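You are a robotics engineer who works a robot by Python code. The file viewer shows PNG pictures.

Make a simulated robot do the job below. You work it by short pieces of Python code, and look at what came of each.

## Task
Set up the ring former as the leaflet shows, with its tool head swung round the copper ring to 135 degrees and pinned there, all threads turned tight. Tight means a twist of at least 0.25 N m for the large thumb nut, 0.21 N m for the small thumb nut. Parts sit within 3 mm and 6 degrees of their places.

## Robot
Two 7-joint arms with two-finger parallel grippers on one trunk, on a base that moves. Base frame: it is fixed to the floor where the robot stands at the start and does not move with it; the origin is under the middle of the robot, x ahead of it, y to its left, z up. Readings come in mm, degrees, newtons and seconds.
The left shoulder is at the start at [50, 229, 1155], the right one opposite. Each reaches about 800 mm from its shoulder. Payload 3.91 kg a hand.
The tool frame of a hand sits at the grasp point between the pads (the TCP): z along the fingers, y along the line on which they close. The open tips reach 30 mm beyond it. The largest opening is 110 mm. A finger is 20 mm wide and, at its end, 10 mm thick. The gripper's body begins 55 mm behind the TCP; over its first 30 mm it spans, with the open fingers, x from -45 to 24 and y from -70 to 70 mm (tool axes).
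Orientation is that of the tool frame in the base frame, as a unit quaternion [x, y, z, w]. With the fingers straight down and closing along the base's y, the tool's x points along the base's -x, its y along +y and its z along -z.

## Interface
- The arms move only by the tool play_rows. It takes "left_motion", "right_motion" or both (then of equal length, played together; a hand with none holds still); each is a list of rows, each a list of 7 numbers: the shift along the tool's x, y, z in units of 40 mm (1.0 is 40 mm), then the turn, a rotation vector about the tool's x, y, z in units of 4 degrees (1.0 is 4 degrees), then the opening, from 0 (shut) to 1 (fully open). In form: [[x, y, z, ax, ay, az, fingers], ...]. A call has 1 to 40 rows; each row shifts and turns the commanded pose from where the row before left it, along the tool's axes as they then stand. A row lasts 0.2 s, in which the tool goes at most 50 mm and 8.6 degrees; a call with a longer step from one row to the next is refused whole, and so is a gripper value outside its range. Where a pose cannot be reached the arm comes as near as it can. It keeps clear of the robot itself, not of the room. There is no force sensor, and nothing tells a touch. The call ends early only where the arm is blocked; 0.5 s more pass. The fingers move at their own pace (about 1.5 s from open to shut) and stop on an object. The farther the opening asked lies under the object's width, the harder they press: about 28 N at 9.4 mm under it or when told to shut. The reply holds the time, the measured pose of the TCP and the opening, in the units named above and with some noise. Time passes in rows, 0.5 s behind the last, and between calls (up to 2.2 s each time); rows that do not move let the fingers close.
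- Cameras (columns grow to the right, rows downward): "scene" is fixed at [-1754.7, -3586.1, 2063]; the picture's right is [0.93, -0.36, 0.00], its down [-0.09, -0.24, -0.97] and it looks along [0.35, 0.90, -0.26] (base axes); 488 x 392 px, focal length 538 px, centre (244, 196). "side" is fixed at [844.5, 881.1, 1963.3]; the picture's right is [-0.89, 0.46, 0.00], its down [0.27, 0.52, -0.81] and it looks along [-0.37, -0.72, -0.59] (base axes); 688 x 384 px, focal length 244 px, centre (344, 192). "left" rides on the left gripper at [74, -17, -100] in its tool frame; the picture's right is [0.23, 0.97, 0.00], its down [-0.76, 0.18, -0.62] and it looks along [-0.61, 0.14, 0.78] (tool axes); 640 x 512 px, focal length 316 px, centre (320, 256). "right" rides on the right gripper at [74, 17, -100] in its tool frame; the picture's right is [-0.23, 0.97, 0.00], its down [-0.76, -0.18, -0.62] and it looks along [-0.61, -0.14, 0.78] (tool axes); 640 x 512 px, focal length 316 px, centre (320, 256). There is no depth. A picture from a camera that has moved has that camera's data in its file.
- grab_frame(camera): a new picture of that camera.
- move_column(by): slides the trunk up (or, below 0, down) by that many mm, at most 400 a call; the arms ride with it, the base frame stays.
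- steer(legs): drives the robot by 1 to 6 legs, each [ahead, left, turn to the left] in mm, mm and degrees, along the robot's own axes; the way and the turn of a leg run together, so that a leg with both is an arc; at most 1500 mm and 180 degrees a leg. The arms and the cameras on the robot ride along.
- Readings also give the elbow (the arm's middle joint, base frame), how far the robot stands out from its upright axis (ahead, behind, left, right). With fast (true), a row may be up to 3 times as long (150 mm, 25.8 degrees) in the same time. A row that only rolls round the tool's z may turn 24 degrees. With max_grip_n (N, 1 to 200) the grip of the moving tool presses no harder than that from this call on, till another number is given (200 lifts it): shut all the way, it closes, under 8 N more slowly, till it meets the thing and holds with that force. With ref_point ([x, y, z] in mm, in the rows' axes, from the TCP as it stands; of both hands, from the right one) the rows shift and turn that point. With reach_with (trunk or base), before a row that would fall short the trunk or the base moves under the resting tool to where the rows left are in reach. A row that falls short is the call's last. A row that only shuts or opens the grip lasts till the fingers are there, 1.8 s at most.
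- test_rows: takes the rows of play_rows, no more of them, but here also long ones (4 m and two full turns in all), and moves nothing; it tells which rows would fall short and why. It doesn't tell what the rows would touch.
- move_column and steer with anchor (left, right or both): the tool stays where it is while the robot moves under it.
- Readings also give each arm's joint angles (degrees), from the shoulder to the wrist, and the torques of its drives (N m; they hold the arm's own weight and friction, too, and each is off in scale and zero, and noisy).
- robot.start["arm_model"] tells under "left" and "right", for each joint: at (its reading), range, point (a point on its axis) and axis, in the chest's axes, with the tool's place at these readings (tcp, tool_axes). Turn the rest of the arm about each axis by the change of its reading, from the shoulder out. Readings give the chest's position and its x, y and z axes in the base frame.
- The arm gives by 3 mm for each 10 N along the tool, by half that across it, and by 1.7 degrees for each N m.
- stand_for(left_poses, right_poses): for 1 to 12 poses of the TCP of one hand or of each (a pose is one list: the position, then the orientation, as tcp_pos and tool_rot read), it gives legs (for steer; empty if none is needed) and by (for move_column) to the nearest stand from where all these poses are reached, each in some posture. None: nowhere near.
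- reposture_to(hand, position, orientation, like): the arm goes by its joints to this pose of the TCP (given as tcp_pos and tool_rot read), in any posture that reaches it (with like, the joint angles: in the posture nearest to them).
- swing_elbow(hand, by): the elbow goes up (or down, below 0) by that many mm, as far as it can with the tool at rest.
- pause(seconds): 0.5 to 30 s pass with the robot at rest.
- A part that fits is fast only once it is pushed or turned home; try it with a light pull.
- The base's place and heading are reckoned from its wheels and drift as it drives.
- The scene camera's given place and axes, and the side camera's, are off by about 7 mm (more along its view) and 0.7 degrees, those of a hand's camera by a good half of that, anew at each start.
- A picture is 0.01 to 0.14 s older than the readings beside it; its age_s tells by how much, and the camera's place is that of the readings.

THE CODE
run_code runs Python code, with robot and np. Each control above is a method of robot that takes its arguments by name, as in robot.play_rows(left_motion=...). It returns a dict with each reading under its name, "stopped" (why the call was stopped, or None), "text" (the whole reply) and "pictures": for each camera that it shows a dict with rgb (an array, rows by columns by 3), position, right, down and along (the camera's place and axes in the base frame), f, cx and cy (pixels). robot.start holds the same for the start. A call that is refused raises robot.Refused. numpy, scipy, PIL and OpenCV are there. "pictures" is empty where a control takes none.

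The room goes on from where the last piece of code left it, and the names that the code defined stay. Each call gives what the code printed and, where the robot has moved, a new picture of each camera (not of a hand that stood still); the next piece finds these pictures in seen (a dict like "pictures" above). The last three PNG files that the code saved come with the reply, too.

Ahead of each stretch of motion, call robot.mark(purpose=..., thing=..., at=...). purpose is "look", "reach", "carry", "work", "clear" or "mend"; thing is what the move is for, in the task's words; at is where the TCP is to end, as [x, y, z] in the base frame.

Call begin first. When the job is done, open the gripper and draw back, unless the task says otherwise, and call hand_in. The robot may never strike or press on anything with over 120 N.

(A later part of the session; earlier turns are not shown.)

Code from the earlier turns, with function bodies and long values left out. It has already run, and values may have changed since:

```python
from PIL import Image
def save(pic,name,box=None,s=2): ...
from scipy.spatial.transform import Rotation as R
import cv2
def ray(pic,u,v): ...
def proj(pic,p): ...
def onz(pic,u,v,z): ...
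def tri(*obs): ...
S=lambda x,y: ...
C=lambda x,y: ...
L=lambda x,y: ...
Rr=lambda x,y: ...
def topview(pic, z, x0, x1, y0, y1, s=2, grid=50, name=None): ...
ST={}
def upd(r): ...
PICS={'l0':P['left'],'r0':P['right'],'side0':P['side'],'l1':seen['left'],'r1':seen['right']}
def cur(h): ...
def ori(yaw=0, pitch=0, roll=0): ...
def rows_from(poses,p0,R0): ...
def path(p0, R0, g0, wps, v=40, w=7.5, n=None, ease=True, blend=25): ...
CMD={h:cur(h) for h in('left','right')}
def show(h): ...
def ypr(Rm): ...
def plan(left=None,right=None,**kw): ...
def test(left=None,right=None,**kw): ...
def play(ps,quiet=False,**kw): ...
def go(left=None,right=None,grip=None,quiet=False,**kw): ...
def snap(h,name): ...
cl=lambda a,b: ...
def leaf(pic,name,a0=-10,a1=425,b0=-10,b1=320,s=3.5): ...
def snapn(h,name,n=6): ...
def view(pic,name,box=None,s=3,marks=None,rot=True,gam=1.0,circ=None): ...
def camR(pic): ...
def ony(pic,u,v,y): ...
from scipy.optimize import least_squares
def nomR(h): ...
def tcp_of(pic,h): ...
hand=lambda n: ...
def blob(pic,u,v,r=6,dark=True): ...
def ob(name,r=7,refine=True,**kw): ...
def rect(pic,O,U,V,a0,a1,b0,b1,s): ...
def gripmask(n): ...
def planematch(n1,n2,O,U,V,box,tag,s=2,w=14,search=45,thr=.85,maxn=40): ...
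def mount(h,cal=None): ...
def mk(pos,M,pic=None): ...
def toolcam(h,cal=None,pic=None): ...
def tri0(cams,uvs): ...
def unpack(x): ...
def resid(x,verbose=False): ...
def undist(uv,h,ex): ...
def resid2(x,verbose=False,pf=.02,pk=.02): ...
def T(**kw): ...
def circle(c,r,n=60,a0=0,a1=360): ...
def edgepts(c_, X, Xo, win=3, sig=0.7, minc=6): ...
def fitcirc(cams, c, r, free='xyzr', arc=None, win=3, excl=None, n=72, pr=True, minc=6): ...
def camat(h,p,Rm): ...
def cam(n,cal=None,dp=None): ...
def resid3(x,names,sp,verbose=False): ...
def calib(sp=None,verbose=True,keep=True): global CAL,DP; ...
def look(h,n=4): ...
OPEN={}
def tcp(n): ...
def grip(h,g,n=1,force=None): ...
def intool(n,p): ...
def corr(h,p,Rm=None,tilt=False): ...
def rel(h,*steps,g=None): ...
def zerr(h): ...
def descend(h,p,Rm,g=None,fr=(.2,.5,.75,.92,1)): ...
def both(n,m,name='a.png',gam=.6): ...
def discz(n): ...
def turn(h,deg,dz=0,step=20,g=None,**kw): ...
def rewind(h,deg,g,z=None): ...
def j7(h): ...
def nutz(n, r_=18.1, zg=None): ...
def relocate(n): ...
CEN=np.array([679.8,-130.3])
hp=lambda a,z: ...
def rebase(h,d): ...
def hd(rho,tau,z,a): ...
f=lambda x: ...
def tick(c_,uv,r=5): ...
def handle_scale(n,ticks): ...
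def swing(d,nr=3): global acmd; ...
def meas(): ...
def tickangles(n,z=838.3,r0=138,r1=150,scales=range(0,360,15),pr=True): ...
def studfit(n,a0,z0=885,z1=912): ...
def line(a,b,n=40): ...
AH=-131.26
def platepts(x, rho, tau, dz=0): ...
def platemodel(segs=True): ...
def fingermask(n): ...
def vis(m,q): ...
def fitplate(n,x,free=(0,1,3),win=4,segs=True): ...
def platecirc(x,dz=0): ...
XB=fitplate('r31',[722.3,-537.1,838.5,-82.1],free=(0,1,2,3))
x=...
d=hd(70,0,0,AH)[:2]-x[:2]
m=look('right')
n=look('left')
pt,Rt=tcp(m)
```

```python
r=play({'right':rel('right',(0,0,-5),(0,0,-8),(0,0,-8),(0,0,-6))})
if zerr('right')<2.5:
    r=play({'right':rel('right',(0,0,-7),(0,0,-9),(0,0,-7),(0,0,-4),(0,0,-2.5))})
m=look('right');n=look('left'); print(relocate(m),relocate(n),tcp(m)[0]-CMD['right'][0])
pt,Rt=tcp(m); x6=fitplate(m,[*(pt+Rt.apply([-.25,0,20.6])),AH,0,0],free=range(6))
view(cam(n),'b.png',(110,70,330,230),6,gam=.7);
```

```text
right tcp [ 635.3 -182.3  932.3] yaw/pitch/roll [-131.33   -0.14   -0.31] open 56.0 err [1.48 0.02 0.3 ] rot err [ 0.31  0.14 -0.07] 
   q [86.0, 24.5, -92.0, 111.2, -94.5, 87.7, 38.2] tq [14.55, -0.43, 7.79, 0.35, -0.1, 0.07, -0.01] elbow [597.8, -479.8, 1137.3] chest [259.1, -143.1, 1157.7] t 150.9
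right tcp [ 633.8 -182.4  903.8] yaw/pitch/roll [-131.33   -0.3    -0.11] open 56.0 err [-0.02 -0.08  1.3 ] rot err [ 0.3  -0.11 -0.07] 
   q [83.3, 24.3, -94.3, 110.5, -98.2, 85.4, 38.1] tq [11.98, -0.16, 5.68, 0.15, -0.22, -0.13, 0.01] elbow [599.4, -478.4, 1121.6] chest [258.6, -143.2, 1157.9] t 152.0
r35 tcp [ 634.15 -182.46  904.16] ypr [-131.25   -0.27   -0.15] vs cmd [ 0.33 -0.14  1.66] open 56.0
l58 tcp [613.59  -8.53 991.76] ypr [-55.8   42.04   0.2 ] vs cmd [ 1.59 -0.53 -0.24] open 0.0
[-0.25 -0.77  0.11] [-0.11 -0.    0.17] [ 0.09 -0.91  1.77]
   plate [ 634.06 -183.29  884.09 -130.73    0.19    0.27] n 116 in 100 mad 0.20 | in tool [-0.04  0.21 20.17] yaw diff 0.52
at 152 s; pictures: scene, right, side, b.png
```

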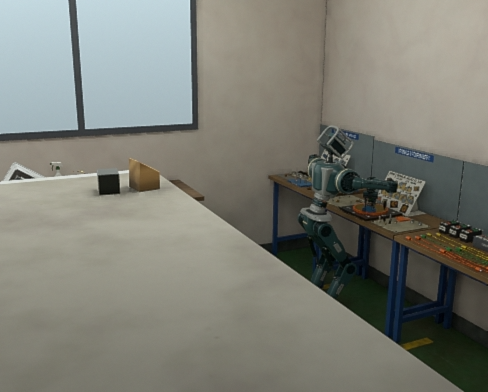

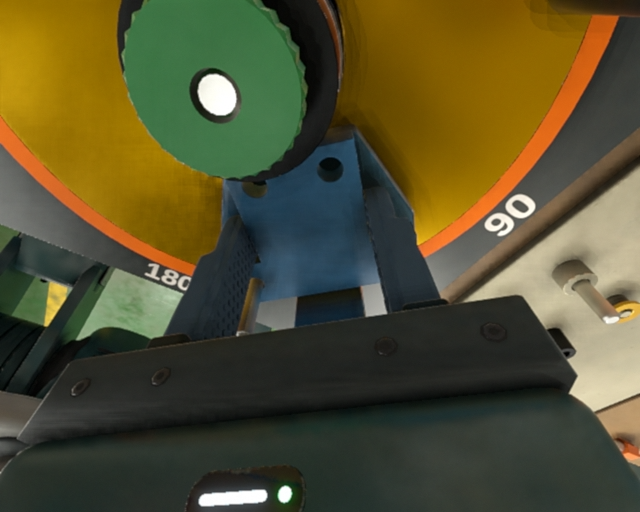

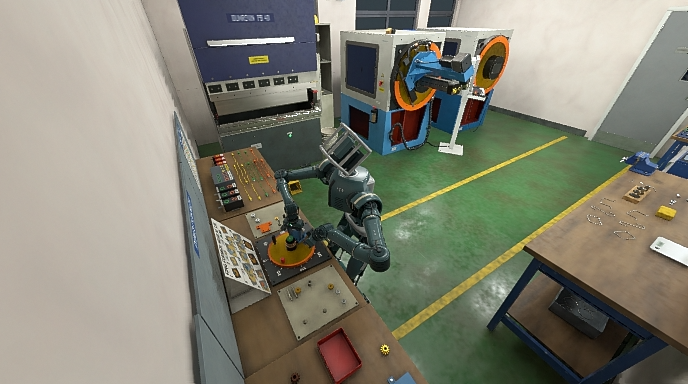

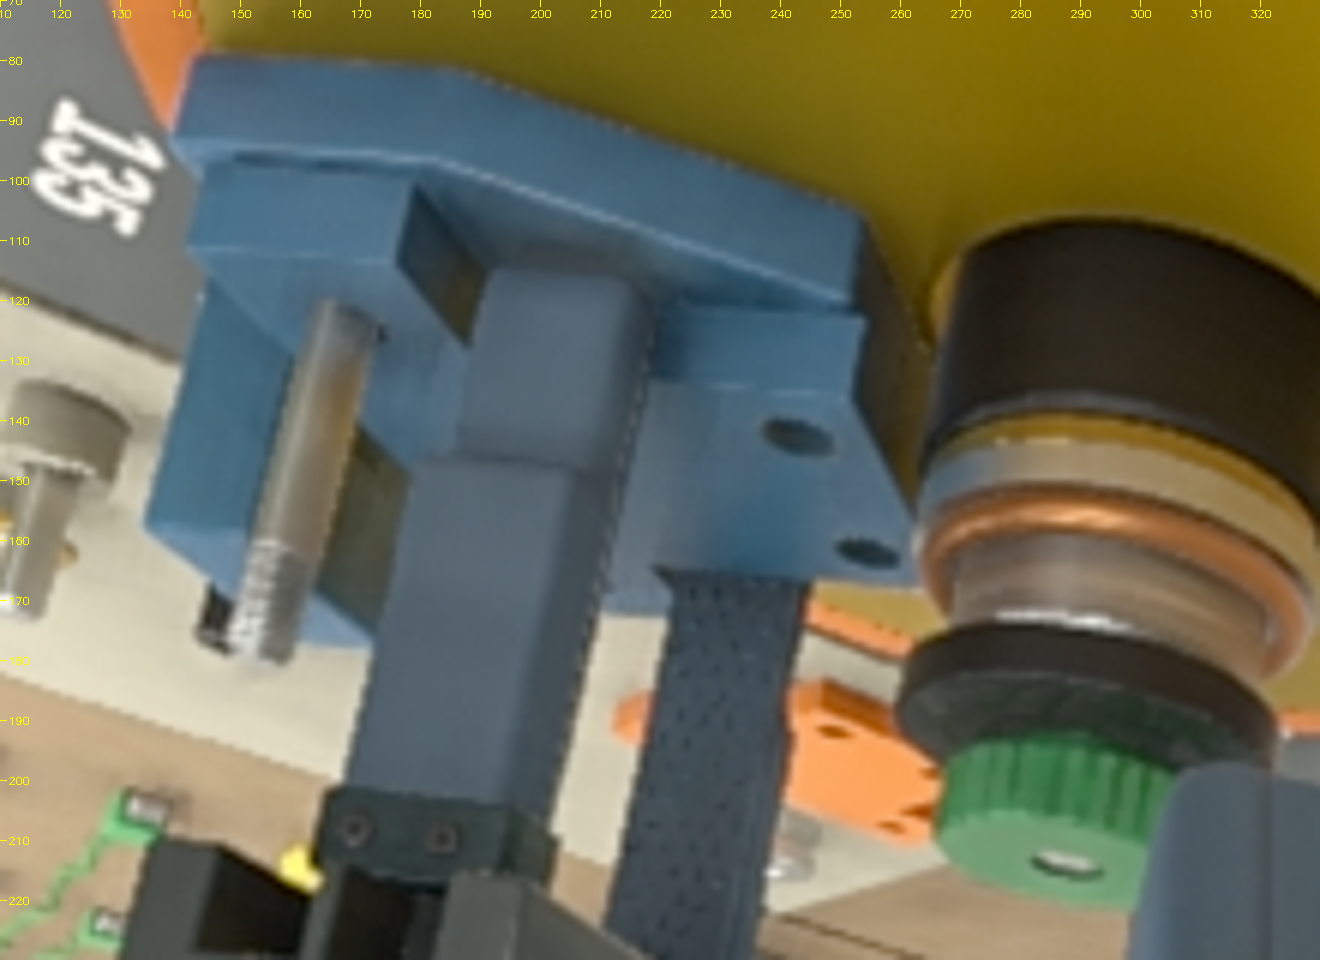

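```python
robot.mark(purpose="clear",thing="blue plate",at=list(hd(70,0,975,AH)))
r=grip('right',.62)
robot.mark(purpose="reach",thing="axle",at=[584,-388,884])
p=CMD['right'][0]
W=[([p[0],p[1],972],ori(AH),.62),([625,-235,990],ori(-100),.5),([592,-360,960],ori(-20),.3),([584.5,-388.5,918],ori(10),.28)]
t=test(right=W,w=8.4)
if 'every' in t['text']:
    r=go(right=W,w=8.4)
    m=look('right');n=look('left');relocate(n)
    view(cam(m),'a.png',(250,110,400,260),7,gam=.8)
    view(cam(n),'b.png',(110,70,330,230),6,gam=.7,circ=platecirc([*hd(70,0,883.2,AH),AH]))
tc=toolcam('left')
def onx(pic,u,v,x):
    o,d=ray(pic,u,v); return o+d*(x-o[0])/d[0]
for uv in((194.5,173.8),(175,170),(163,177),(145,200),(124,202),(90,237),(40,287)): print(uv,onx(tc,*uv,9.55))
for uv in((447.8,225),(462,226.5),(470,234),(487,263),(503,271),(545,328),(570,368)): print(uv,onx(tc,*uv,9.55))
```

```text
right tcp [ 635.3 -183.2  904. ] yaw/pitch/roll [-131.23   -0.1     0.05] open 67.9 err [ 1.48 -0.88  1.5 ] rot err [ 0.05 -0.1   0.03] 
   q [83.2, 24.2, -94.5, 110.5, -98.5, 85.2, 38.1] tq [11.91, 0.15, 6.33, 0.32, 0.1, 0.01, -0.08] elbow [598.3, -482.0, 1119.9] chest [258.9, -143.1, 1157.7] t 152.6
every row is in reach
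right tcp [ 585.8 -388.8  918. ] yaw/pitch/roll [ 9.98 -0.1   0.12] open 31.8 err [ 1.3 -0.3  0. ] rot err [ 0.1   0.12 -0.02] 
   q [80.2, 68.1, -90.4, 132.8, -99.0, 85.5, -124.7] tq [7.82, 1.19, 4.97, 0.64, 0.04, 0.02, -0.08] elbow [440.5, -649.9, 1133.1] chest [259.5, -142.7, 1156.8] t 157.1
r36 tcp [ 585.48 -388.14  917.83] ypr [ 9.88 -0.09  0.02] vs cmd [ 0.98  0.36 -0.17] open 31.8
l59 tcp [613.79  -8.39 991.49] ypr [-55.76  42.04   0.17] vs cmd [ 1.79 -0.39 -0.51] open 0.0
(194.5, 173.8) [  9.55 -56.1   29.65]
(175, 170) [  9.55 -63.73  29.57]
(163, 177) [  9.55 -65.56  21.99]
(145, 200) [  9.55 -64.71   3.9 ]
(124, 202) [  9.55 -69.86   0.44]
(90, 237) [  9.55 -69.65 -19.65]
(40, 287) [  9.55 -69.69 -39.75]
(447.8, 225) [ 9.55 55.91 29.1 ]
(462, 226.5) [ 9.55 63.47 30.39]
(470, 234) [ 9.55 65.23 24.82]
(487, 263) [ 9.55 64.11  4.1 ]
(503, 271) [ 9.55 69.4   0.59]
(545, 328) [  9.55  70.37 -27.1 ]
(570, 368) [  9.55  69.23 -41.6 ]
at 157 s; pictures: scene, right, side, a.png, b.png
```

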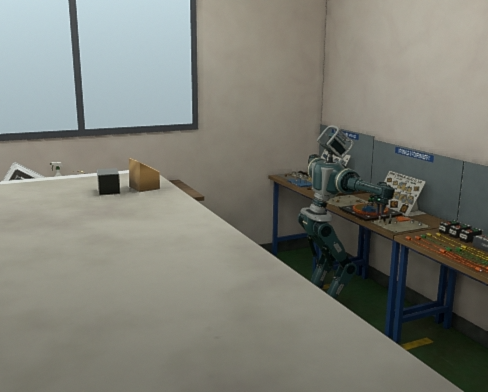

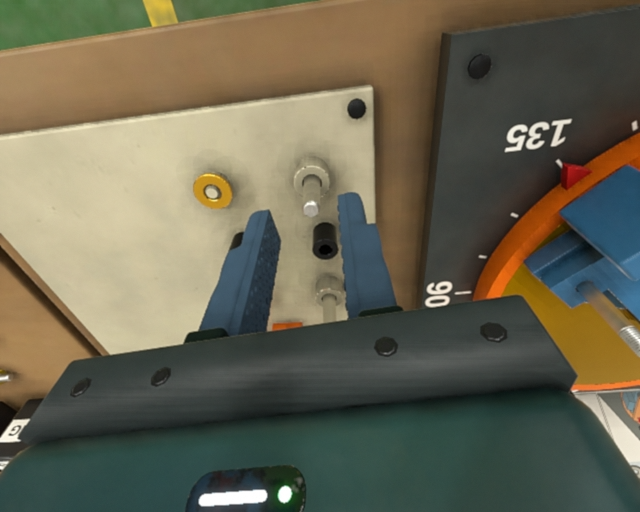

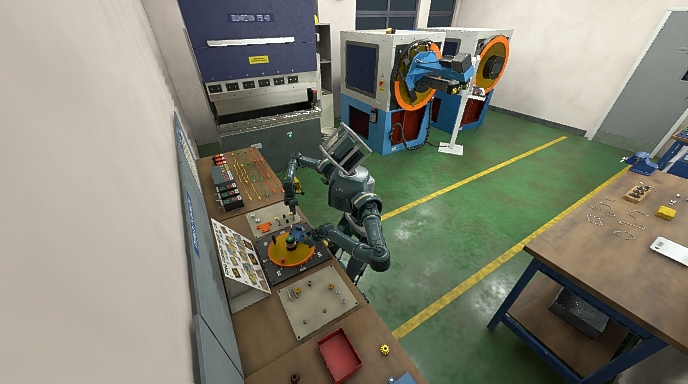

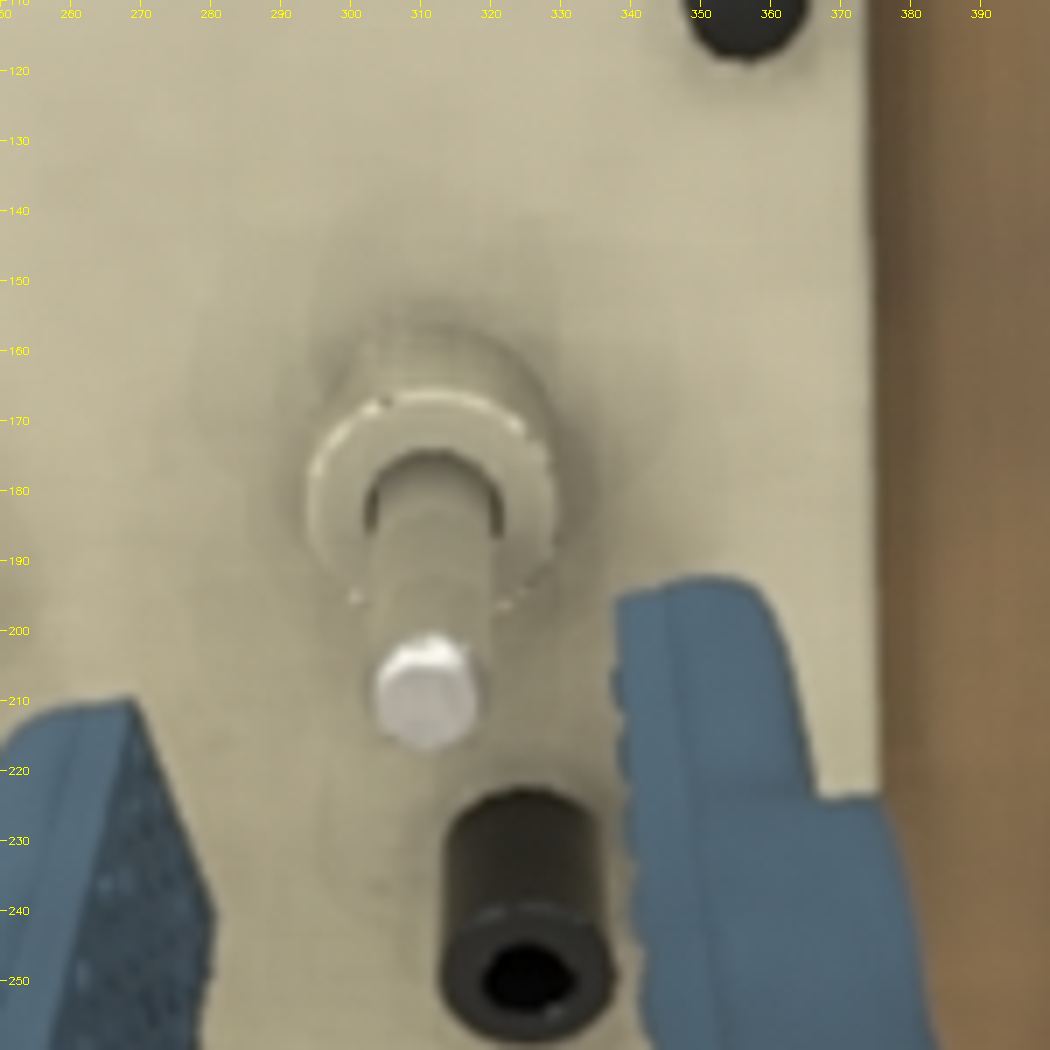

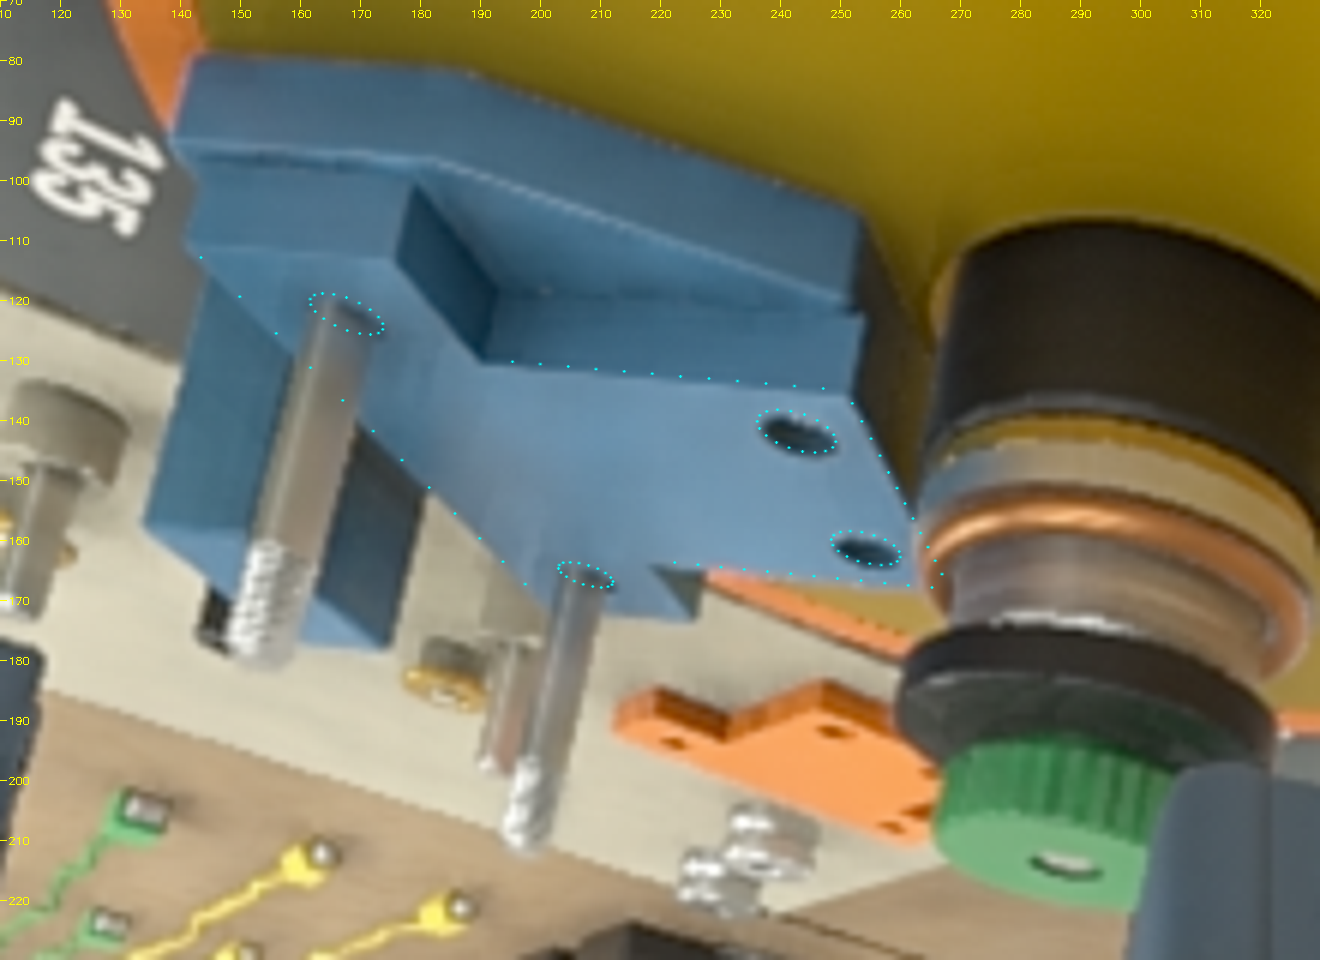

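```python
print(T(r36=(310.9,210.7),r1=(223.7,120.5),r0=(208.6,285.3)))
c_=cam('r36')
ax=fitcirc([c_],onz(c_,310.9,210.7,872),4,free='xyr',arc=(0,120),win=2)
hol=fitcirc([c_],[ax[0],ax[1],842],6,free='xyr',arc=(180,90),win=4)
fitcirc([c_],[ax[0],ax[1],842],5.8,free='zr',arc=(180,90),win=4)
for k,a,b in(('washer1',(212.8,191.5),(187,128.2)),('spacer1',(325.5,250),(247,149.3))): print(k,T(r36=a,r1=b))
r=descend('right',[ax[0]-.9,ax[1]-.1,882],ori(10),g=.24,fr=(.25,.6,.88,1))
m=look('right'); x=fitcirc([cam(m)],ax[:3],ax[3],free='xy',arc=(0,120),win=4); it=intool(m,x[:3]);print(it)
view(cam(m),'a.png',(250,140,400,290),7,gam=.8,circ=[circle(x[:3],x[3],20)]);
```

```text
(array([ 587.33, -387.27,  875.62]), [[-0.1, -0.8], [0.9, 0.9], [-0.4, 2.0]])
   circle [ 589.74 -387.51  872.  ] d 7.96 n 48 in 46 mad 0.14
   circle [ 588.45 -387.46  842.  ] d 12.41 n 36 in 36 mad 0.06
   circle [ 589.74 -387.51  839.3 ] d 12.59 n 36 in 36 mad 0.11
washer1 (array([ 591.02, -450.11,  841.05]), [[-0.2, 0.1], [0.6, -0.3]])
spacer1 (array([ 632.64, -381.07,  851.37]), [[0.1, -0.1], [-0.2, 0.2]])
right tcp [ 588.1 -387.1  880.9] yaw/pitch/roll [ 9.98 -0.1   0.12] open 26.6 err [-0.74  0.51 -1.1 ] rot err [ 0.1   0.12 -0.02] 
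   q [77.3, 66.4, -95.0, 130.0, -104.6, 80.7, -124.9] tq [8.09, 0.85, 5.03, 1.3, -0.07, -0.03, 0.01] elbow [445.2, -648.0, 1124.8] chest [259.2, -142.6, 1157.0] t 158.4
r37 tcp [ 589.03 -387.22  880.61] ypr [ 9.87 -0.06  0.11] vs cmd [ 0.19  0.39 -1.39] open 26.6
   circle [ 588.65 -386.77  872.  ] d 7.96 n 44 in 40 mad 0.16
[0.29 0.48 8.62]
at 158 s; pictures: scene, right, side, a.png
```

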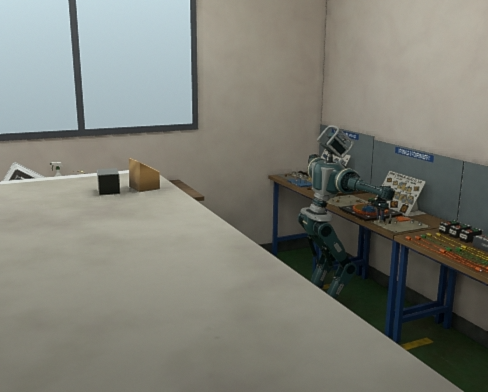

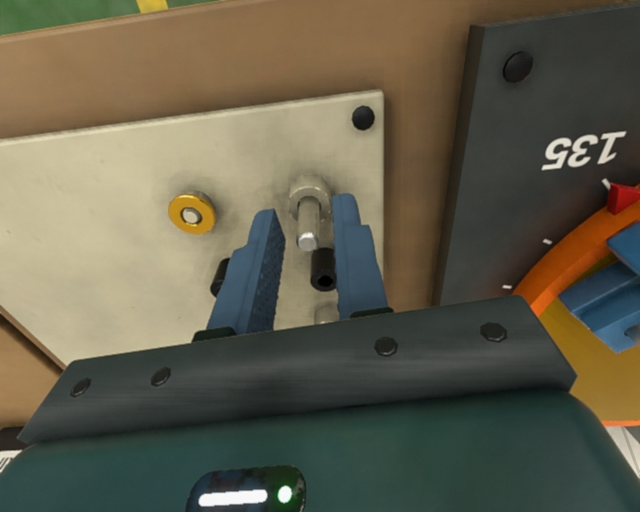

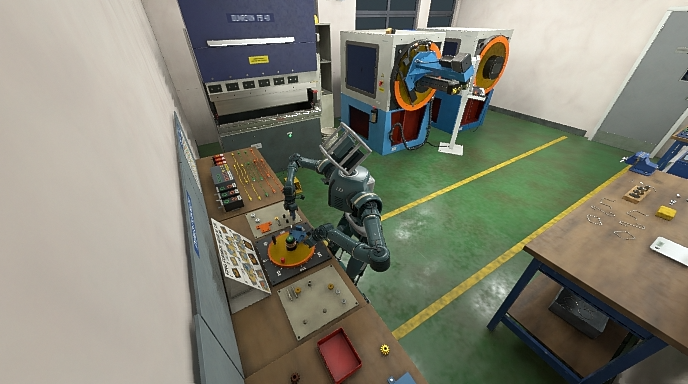

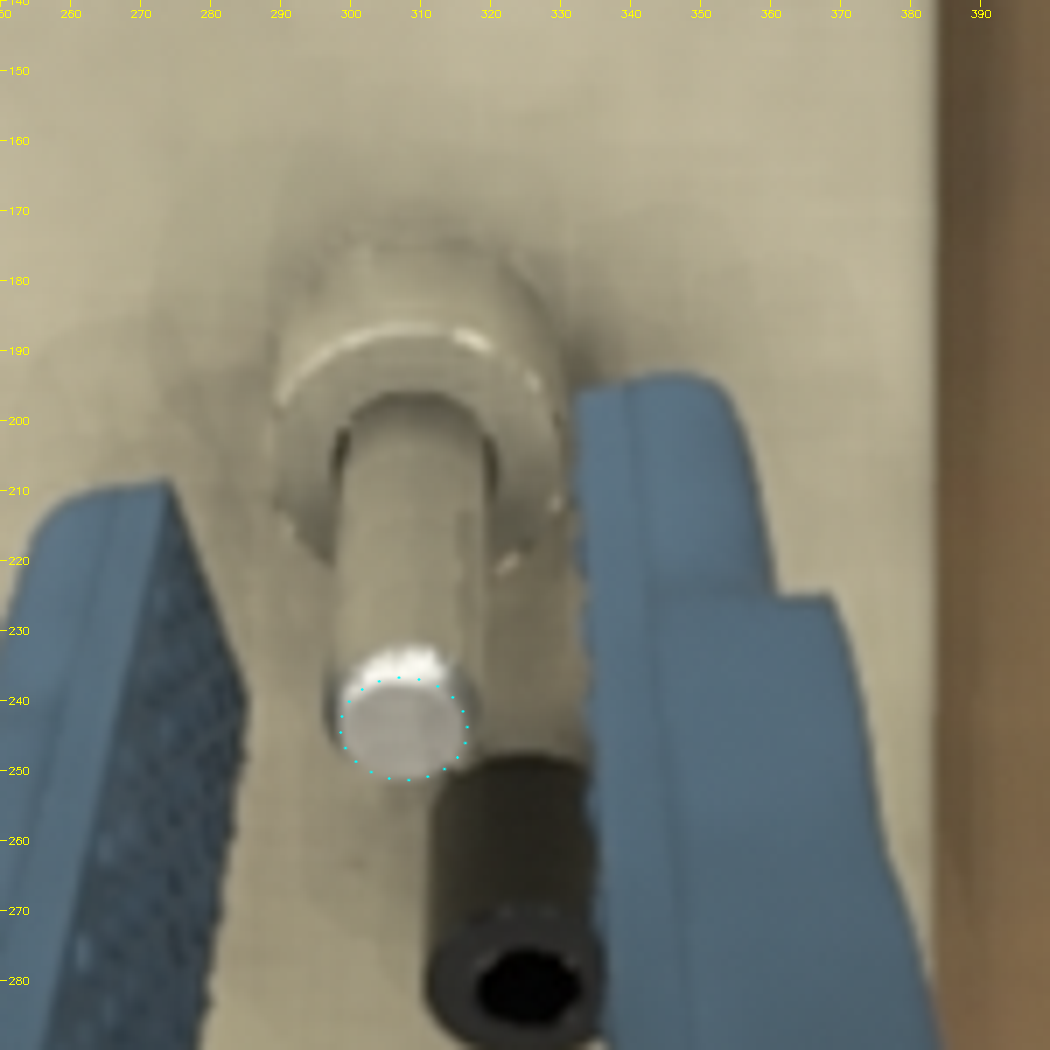

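```python
print(T(r36=(310.9,210.7),r37=(307.7,244),r1=(223.7,120.5)))
r=grip('right',0)
ZP=883.6
AM=hd(43.5,-16.5,ZP,AH);AP=hd(43.5,16.5,ZP,AH);print(AM,AP)
if 7<ST['right_opening']<12:
    robot.mark(purpose="carry",thing="axle",at=[AM[0],AM[1],925])
    p=CMD['right'][0]; Rm=ori(28); off=Rm.apply([1.5,0,0])
    W=[(p+[0,0,30],ori(10)),([595,-340,975],ori(15)),([625,-220,1003],ori(24)),([AM[0]-off[0]-2,AM[1]-off[1]-6,985],ori(28)),([AM[0]-off[0],AM[1]-off[1],958],ori(28))]
    t=test(right=W)
    if 'every' in t['text']:
        r=go(right=W,v=34)
        m=look('right');n=look('left');print(relocate(m),relocate(n))
        view(cam(m),'a.png',(250,120,400,270),7,gam=.7,circ=[circle(AM,5.3,20),circle(AP,5.3,20)])
        view(cam(n),'b.png',(190,120,300,250),8,gam=.7,circ=[circle(AM,5.3,20)])
```

```text
(array([ 587.29, -386.91,  874.65]), [[0.7, -1.9], [-0.8, 1.3], [1.3, 0.6]])
right tcp [ 588.  -387.   880.8] yaw/pitch/roll [ 9.98 -0.1   0.12] open 8.7 err [-0.84  0.61 -1.2 ] rot err [ 0.1   0.12 -0.02] 
   q [77.3, 66.4, -95.0, 130.0, -104.6, 80.6, -124.9] tq [8.22, 1.47, 5.27, 0.99, 0.0, 0.1, -0.04] elbow [445.2, -648.0, 1124.8] chest [259.2, -142.5, 1157.0] t 159.1
[ 638.71 -152.12  883.6 ] [ 663.52 -173.88  883.6 ]
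every row is in reach
right tcp [ 640.9 -150.4  956.4] yaw/pitch/roll [27.66 -0.08  0.14] open 8.8 err [ 0.87  1.01 -1.6 ] rot err [ 0.08  0.14 -0.34] 
   q [89.0, 18.5, -90.5, 106.2, -91.0, 89.3, -119.9] tq [12.4, 0.17, 6.33, 0.15, -0.03, -0.06, -0.06] elbow [607.5, -452.0, 1149.0] chest [259.9, -141.9, 1157.1] t 161.8
r38 tcp [ 640.97 -150.57  956.73] ypr [27.62 -0.03  0.14] vs cmd [ 0.93  0.84 -1.27] open 8.8
l60 tcp [613.73  -8.4  991.49] ypr [-55.78  42.04   0.17] vs cmd [ 1.73 -0.4  -0.51] open 0.0
[ 0.39 -0.29  1.04] [-0.64  0.15  0.83]
at 162 s; pictures: scene, right, side, a.png, b.png
```

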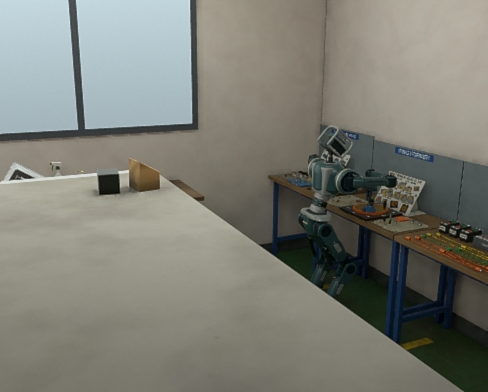

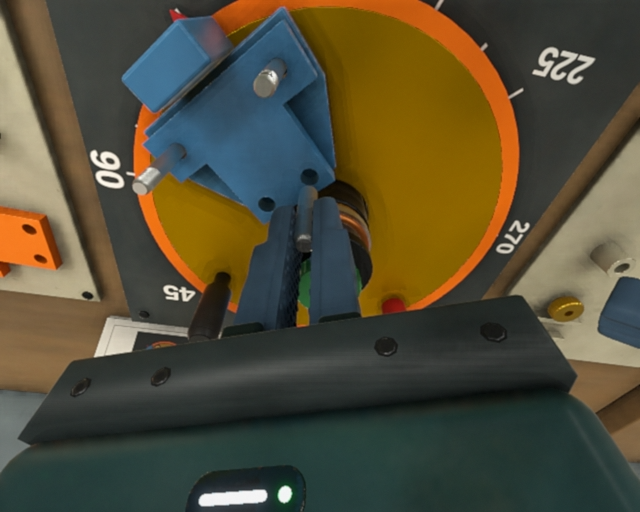

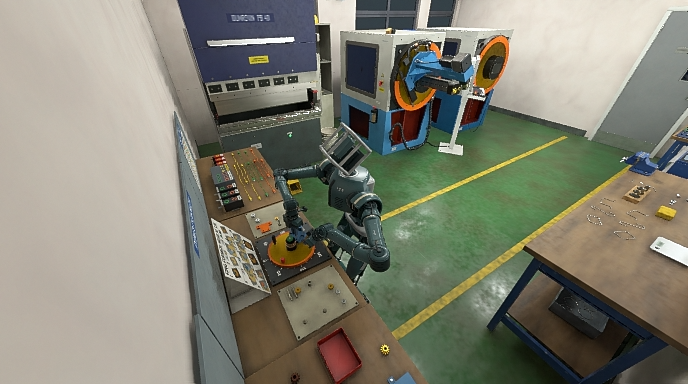

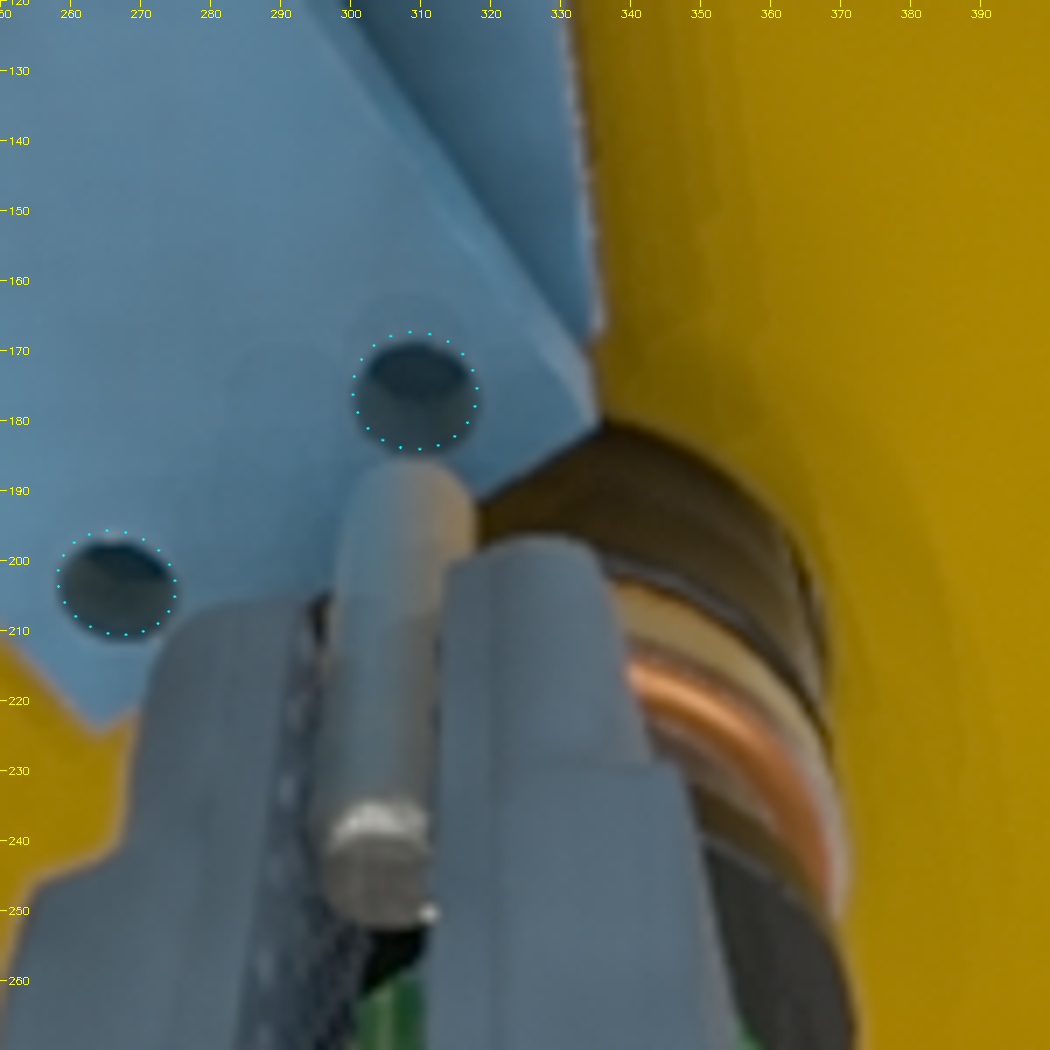

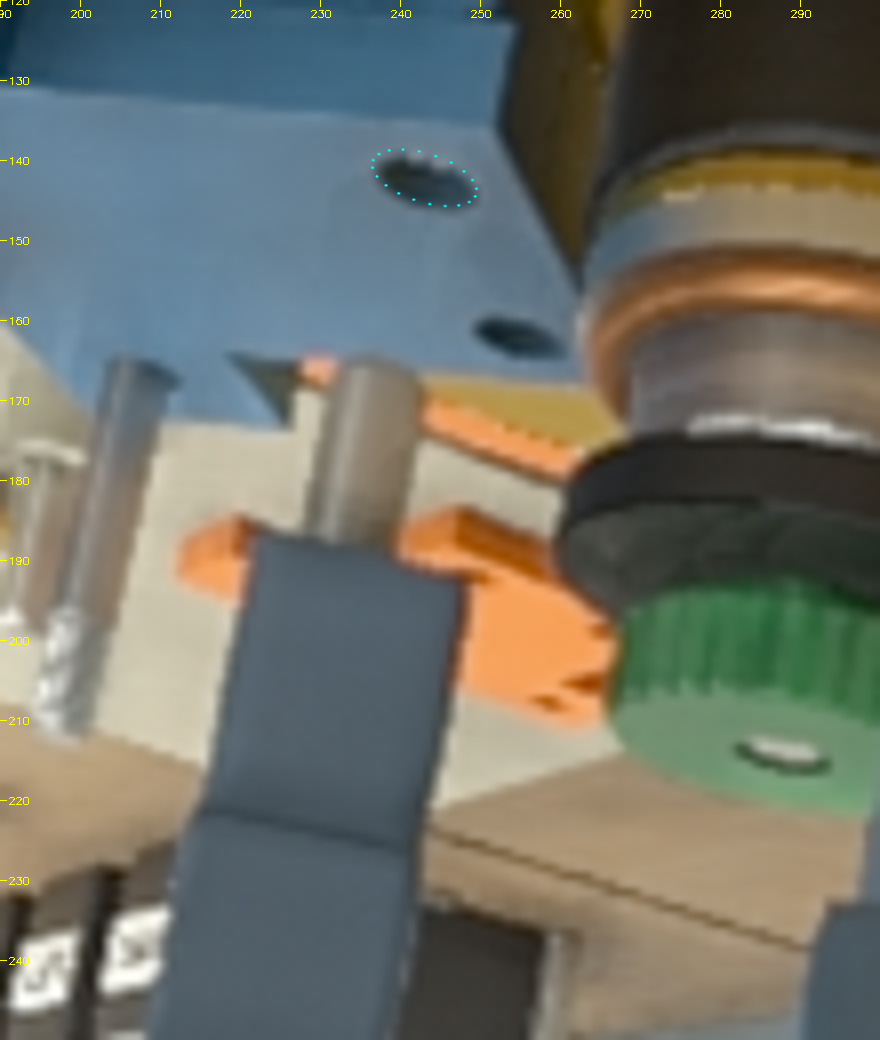

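```python
def sil(n,p,r_,z0,z1,win=4,minc=2.5,sides=(1,-1)):
    # sideways offset of an upright cylinder's outline from xy p, and the sideways direction
    c_=cam(n); d=np.array(p[:2])-c_['position'][:2]; d/=np.linalg.norm(d); s_=np.array([-d[1],d[0],0]); zz=np.linspace(z0,z1,21); E=[]
    for sg in sides:
        X=np.r_[p[:2],0]+np.outer(zz,[0,0,1])+sg*r_*s_; q,nr,ok=edgepts(c_,X,X+sg*s_,win,minc=minc)
        px=np.sum((proj(c_,X+sg*s_)-proj(c_,X))*nr,1); e=(np.sum((q-proj(c_,X))*nr,1)/px)[ok]; E.append(sg*np.median(e) if len(e) else np.nan)
    return np.nanmean(E),s_[:2],np.round(E,2)
def solve2(*obs): return np.linalg.lstsq(np.array([o[1] for o in obs]),np.array([o[0] for o in obs]),rcond=None)[0]
hr=fitcirc([cam(m)],AM,5.3,free='xy',win=3); hr2=fitcirc([cam(m)],AP,5.3,free='xy',win=3); hl=fitcirc([cam(n)],AM,5.2,free='xy',win=2)
o1=sil(m,hr,5,906,911);o2=sil(n,hl,5,908,922);print(o1,o2,sil(n,hl,5,907,913),sil(n,hl,5,917,923)); e=solve2(o1,o2);print('axle minus hole',e)
pt,Rt=tcp(m); print('axle in tool',intool(m,[*(hr[:2]+e),904]))
view(cam(m),'a.png',(285,160,335,260),12,gam=.7,circ=[circle([*(hr[:2]+e),z],r_,20) for z,r_ in((904.4,4),(905.4,5),(951.5,4))]);
```

```text
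circle [ 639.62 -151.72  883.6 ] d 10.60 n 72 in 72 mad 0.11
   circle [ 664.42 -173.62  883.6 ] d 10.60 n 72 in 72 mad 0.10
   circle [ 639.68 -153.26  883.6 ] d 10.40 n 72 in 69 mad 0.16
(np.float64(-0.04084953558117861), array([-0.18,  0.98]), array([ 0.06, -0.14])) (np.float64(-0.5260884256559057), array([0.91, 0.42]), array([-0.66, -0.4 ])) (np.float64(-1.704921761488591), array([0.91, 0.42]), array([-0.56, -2.85])) (np.float64(-0.5179821801446548), array([0.91, 0.42]), array([-0.69, -0.35]))
axle minus hole [-0.52 -0.14]
axle in tool [ 2.43  0.04 53.77]
at 162 s; pictures: a.png
```

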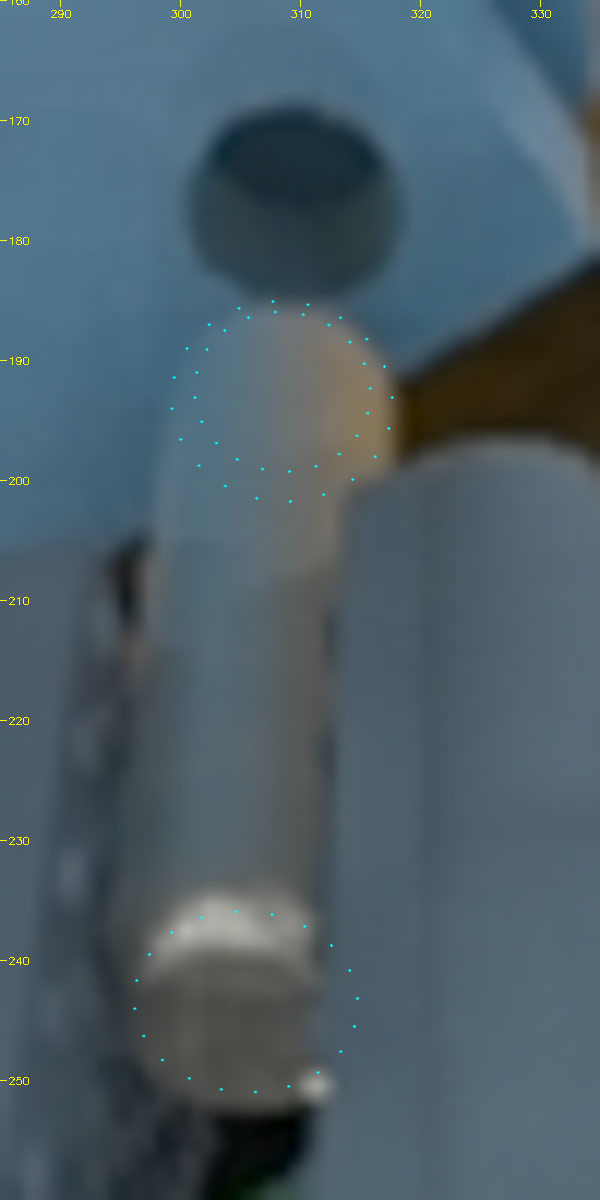

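```python
r=play({'right':rel('right',(.4,.15,-7),(0,0,-8),(0,0,-4),(0,0,-2.5),(0,0,-2.5),(0,0,-2))})
m=look('right');n=look('left');print(relocate(m),relocate(n),tcp(m)[0]-CMD['right'][0])
if zerr('right')<1.2:
    r=play({'right':rel('right',(0,0,-3.5),(0,0,-3),(0,0,-1.5))})
    m=look('right');n=look('left');print(relocate(m),relocate(n),tcp(m)[0]-CMD['right'][0])
def both2(m,n,name='a.png'):
    a=view(cam(m),None,(235,140,385,290),5.6,gam=.7);b=view(cam(n),None,(150,100,300,220),7,gam=.7);Image.fromarray(np.hstack([a,b])).save(name)
both2(m,n)
```

```text
right tcp [ 642.2 -150.5  932.2] yaw/pitch/roll [27.77  0.05  0.22] open 8.8 err [1.77 0.76 0.2 ] rot err [ 0.22  0.06 -0.23] 
   q [86.6, 18.5, -92.6, 105.8, -94.0, 87.2, -120.1] tq [12.43, -0.24, 6.25, -0.13, 0.08, 0.13, -0.06] elbow [609.6, -451.8, 1137.0] chest [260.0, -141.9, 1157.1] t 163.2
r39 tcp [ 642.27 -150.67  932.15] ypr [27.67 -0.04  0.24] vs cmd [1.84 0.59 0.15] open 8.8
l61 tcp [613.8   -8.39 991.49] ypr [-55.76  42.04   0.17] vs cmd [ 1.8  -0.39 -0.51] open 0.0
[-0.55 -0.72  0.  ] [-0.66  0.2   0.71] [ 1.29 -0.13  0.16]
right tcp [ 641.7 -151.1  925.8] yaw/pitch/roll [27.66  0.05  0.22] open 8.8 err [1.27 0.16 1.8 ] rot err [ 0.22  0.06 -0.34] 
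   q [85.9, 18.4, -93.2, 105.6, -94.9, 86.6, -120.1] tq [11.14, -0.92, 5.19, -0.13, -0.08, -0.07, -0.04] elbow [609.8, -448.4, 1132.6] chest [259.8, -142.0, 1157.1] t 164.0
r40 tcp [ 641.9  -151.04  925.07] ypr [27.53  0.01  0.12] vs cmd [1.46 0.22 1.07] open 8.8
l62 tcp [613.69  -8.49 991.59] ypr [-55.78  42.04   0.18] vs cmd [ 1.69 -0.49 -0.41] open 0.0
[-0.28  0.16 -0.4 ] [-0.64  0.3   0.75] [1.18 0.38 0.67]
at 164 s; pictures: scene, right, side, a.png
```

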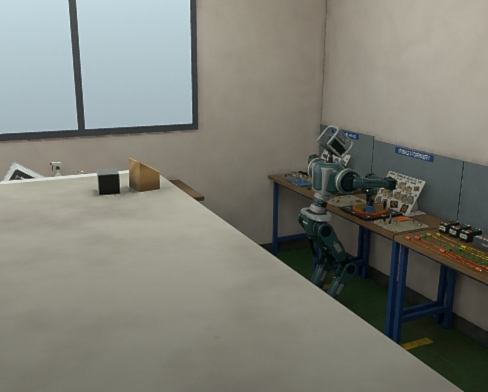

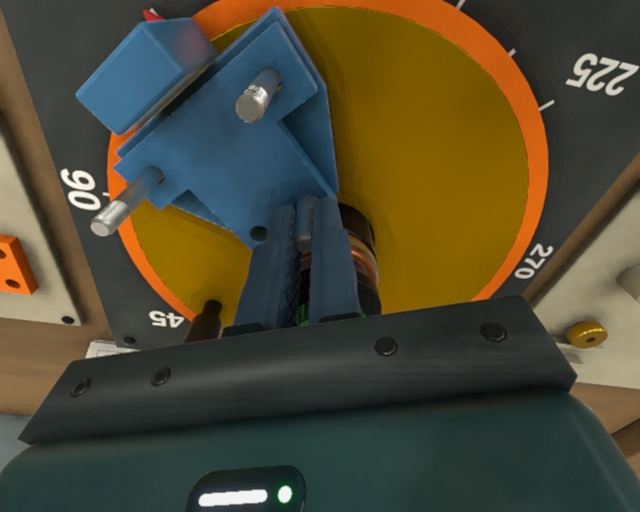

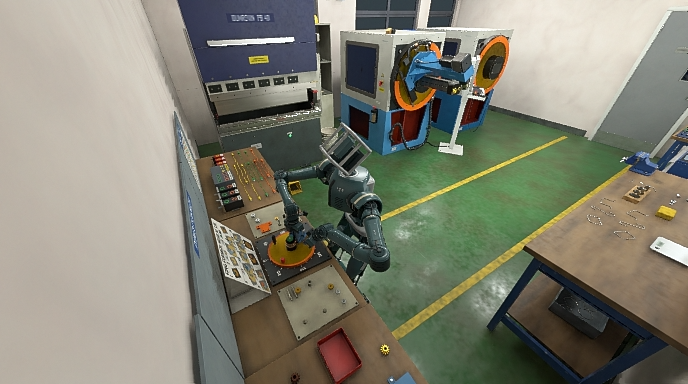

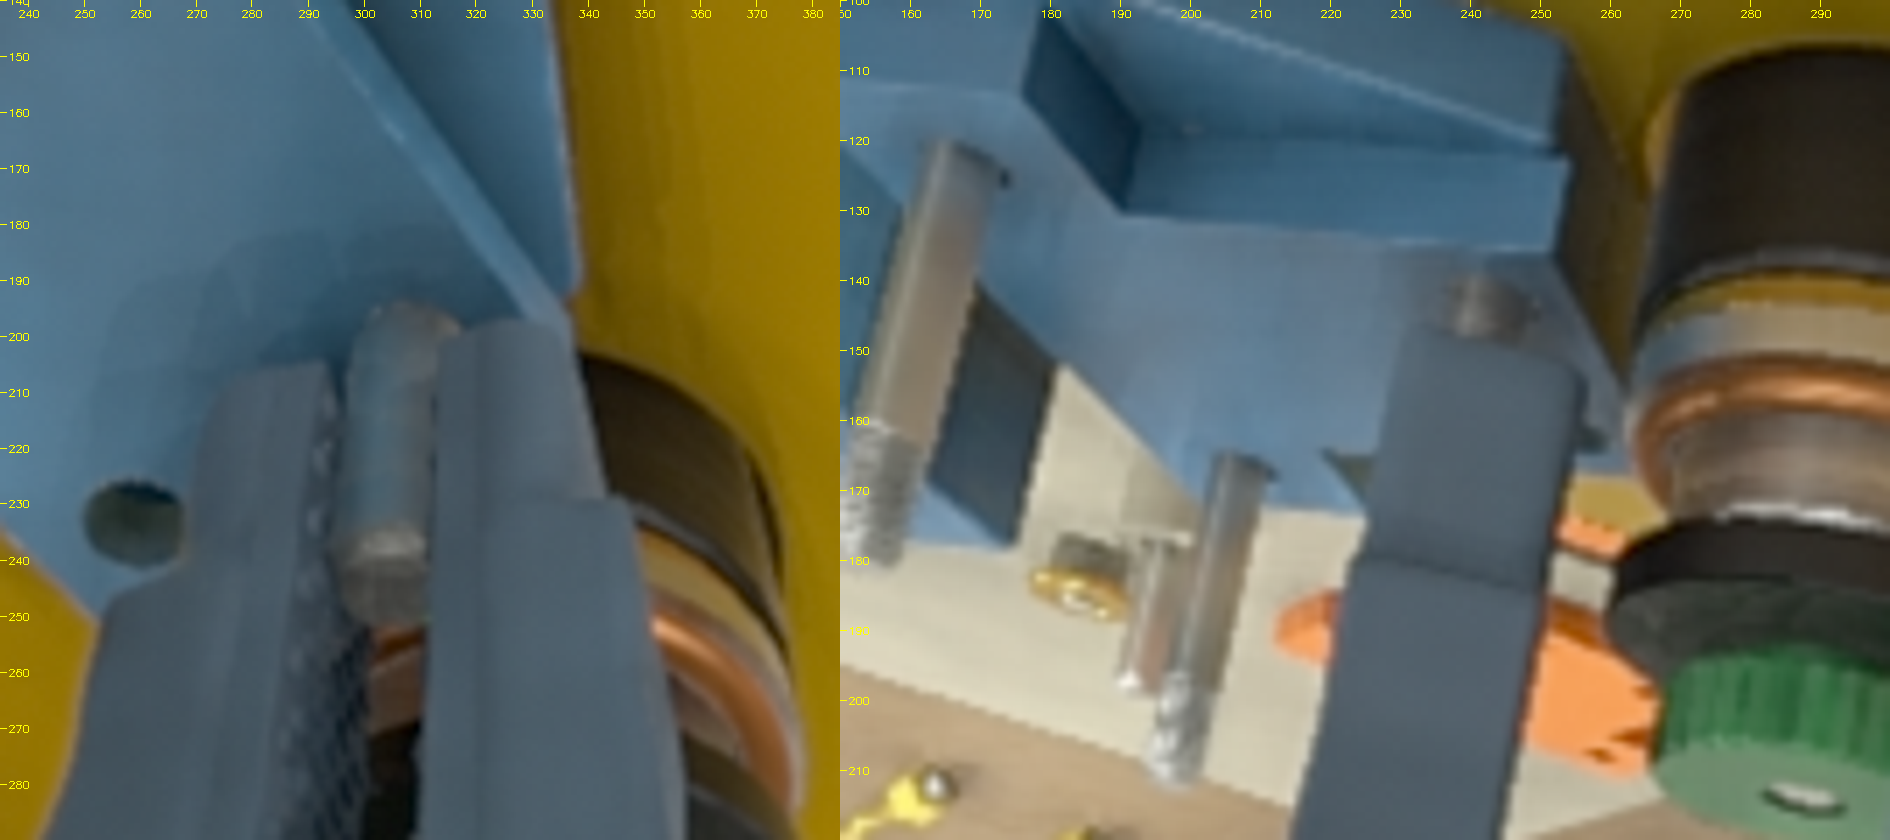

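```python
robot.mark(purpose="clear",thing="axle",at=[AM[0],AM[1],975])
r=grip('right',.17)
robot.mark(purpose="reach",thing="second axle",at=[687,-381,881])
p=CMD['right'][0]
W=[([p[0],p[1],972],ori(28),.17),([648,-195,988],ori(27),.2),([680,-340,970],ori(22),.24),([686.3,-381,918],ori(20),.24)]
t=test(right=W,w=8.4)
if 'every' in t['text']:
    r=go(right=W,w=8.4)
    m=look('right');n=look('left');relocate(n)
    view(cam(m),'a.png',(250,110,400,260),7,gam=.8,circ=[circle([687,-381,875.4],4,16)])
    view(cam(n),'b.png',(140,100,330,230),6,gam=.7,circ=[circle([*hl[:2],z],r_,16) for z,r_ in((919.6,4),(ZP,5))])
```

```text
right tcp [ 641.  -150.7  923.9] yaw/pitch/roll [27.77 -0.11  0.03] open 18.6 err [ 0.57  0.56 -0.1 ] rot err [-0.03  0.11 -0.23] 
   q [85.8, 18.4, -93.3, 105.6, -95.0, 86.5, -120.4] tq [12.44, -0.61, 6.32, 0.26, 0.06, 0.06, -0.02] elbow [609.4, -449.9, 1133.4] chest [259.9, -142.0, 1157.0] t 164.6
every row is in reach
right tcp [ 686.4 -378.9  916.2] yaw/pitch/roll [20.04  0.11 -0.02] open 26.1 err [ 0.1  2.1 -1.8] rot err [ 0.02 -0.11  0.04] 
   q [82.9, 55.4, -90.4, 110.7, -96.0, 85.5, -144.5] tq [10.97, 0.2, 6.1, 0.47, -0.03, 0.08, 0.0] elbow [501.1, -613.3, 1132.5] chest [259.9, -141.9, 1157.1] t 167.4
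r41 tcp [ 686.41 -379.42  916.84] ypr [20.02  0.18  0.13] vs cmd [ 0.11  1.58 -1.16] open 26.1
l63 tcp [613.79  -8.43 991.49] ypr [-55.77  42.04   0.17] vs cmd [ 1.79 -0.43 -0.51] open 0.0
at 167 s; pictures: scene, right, side, a.png, b.png
```

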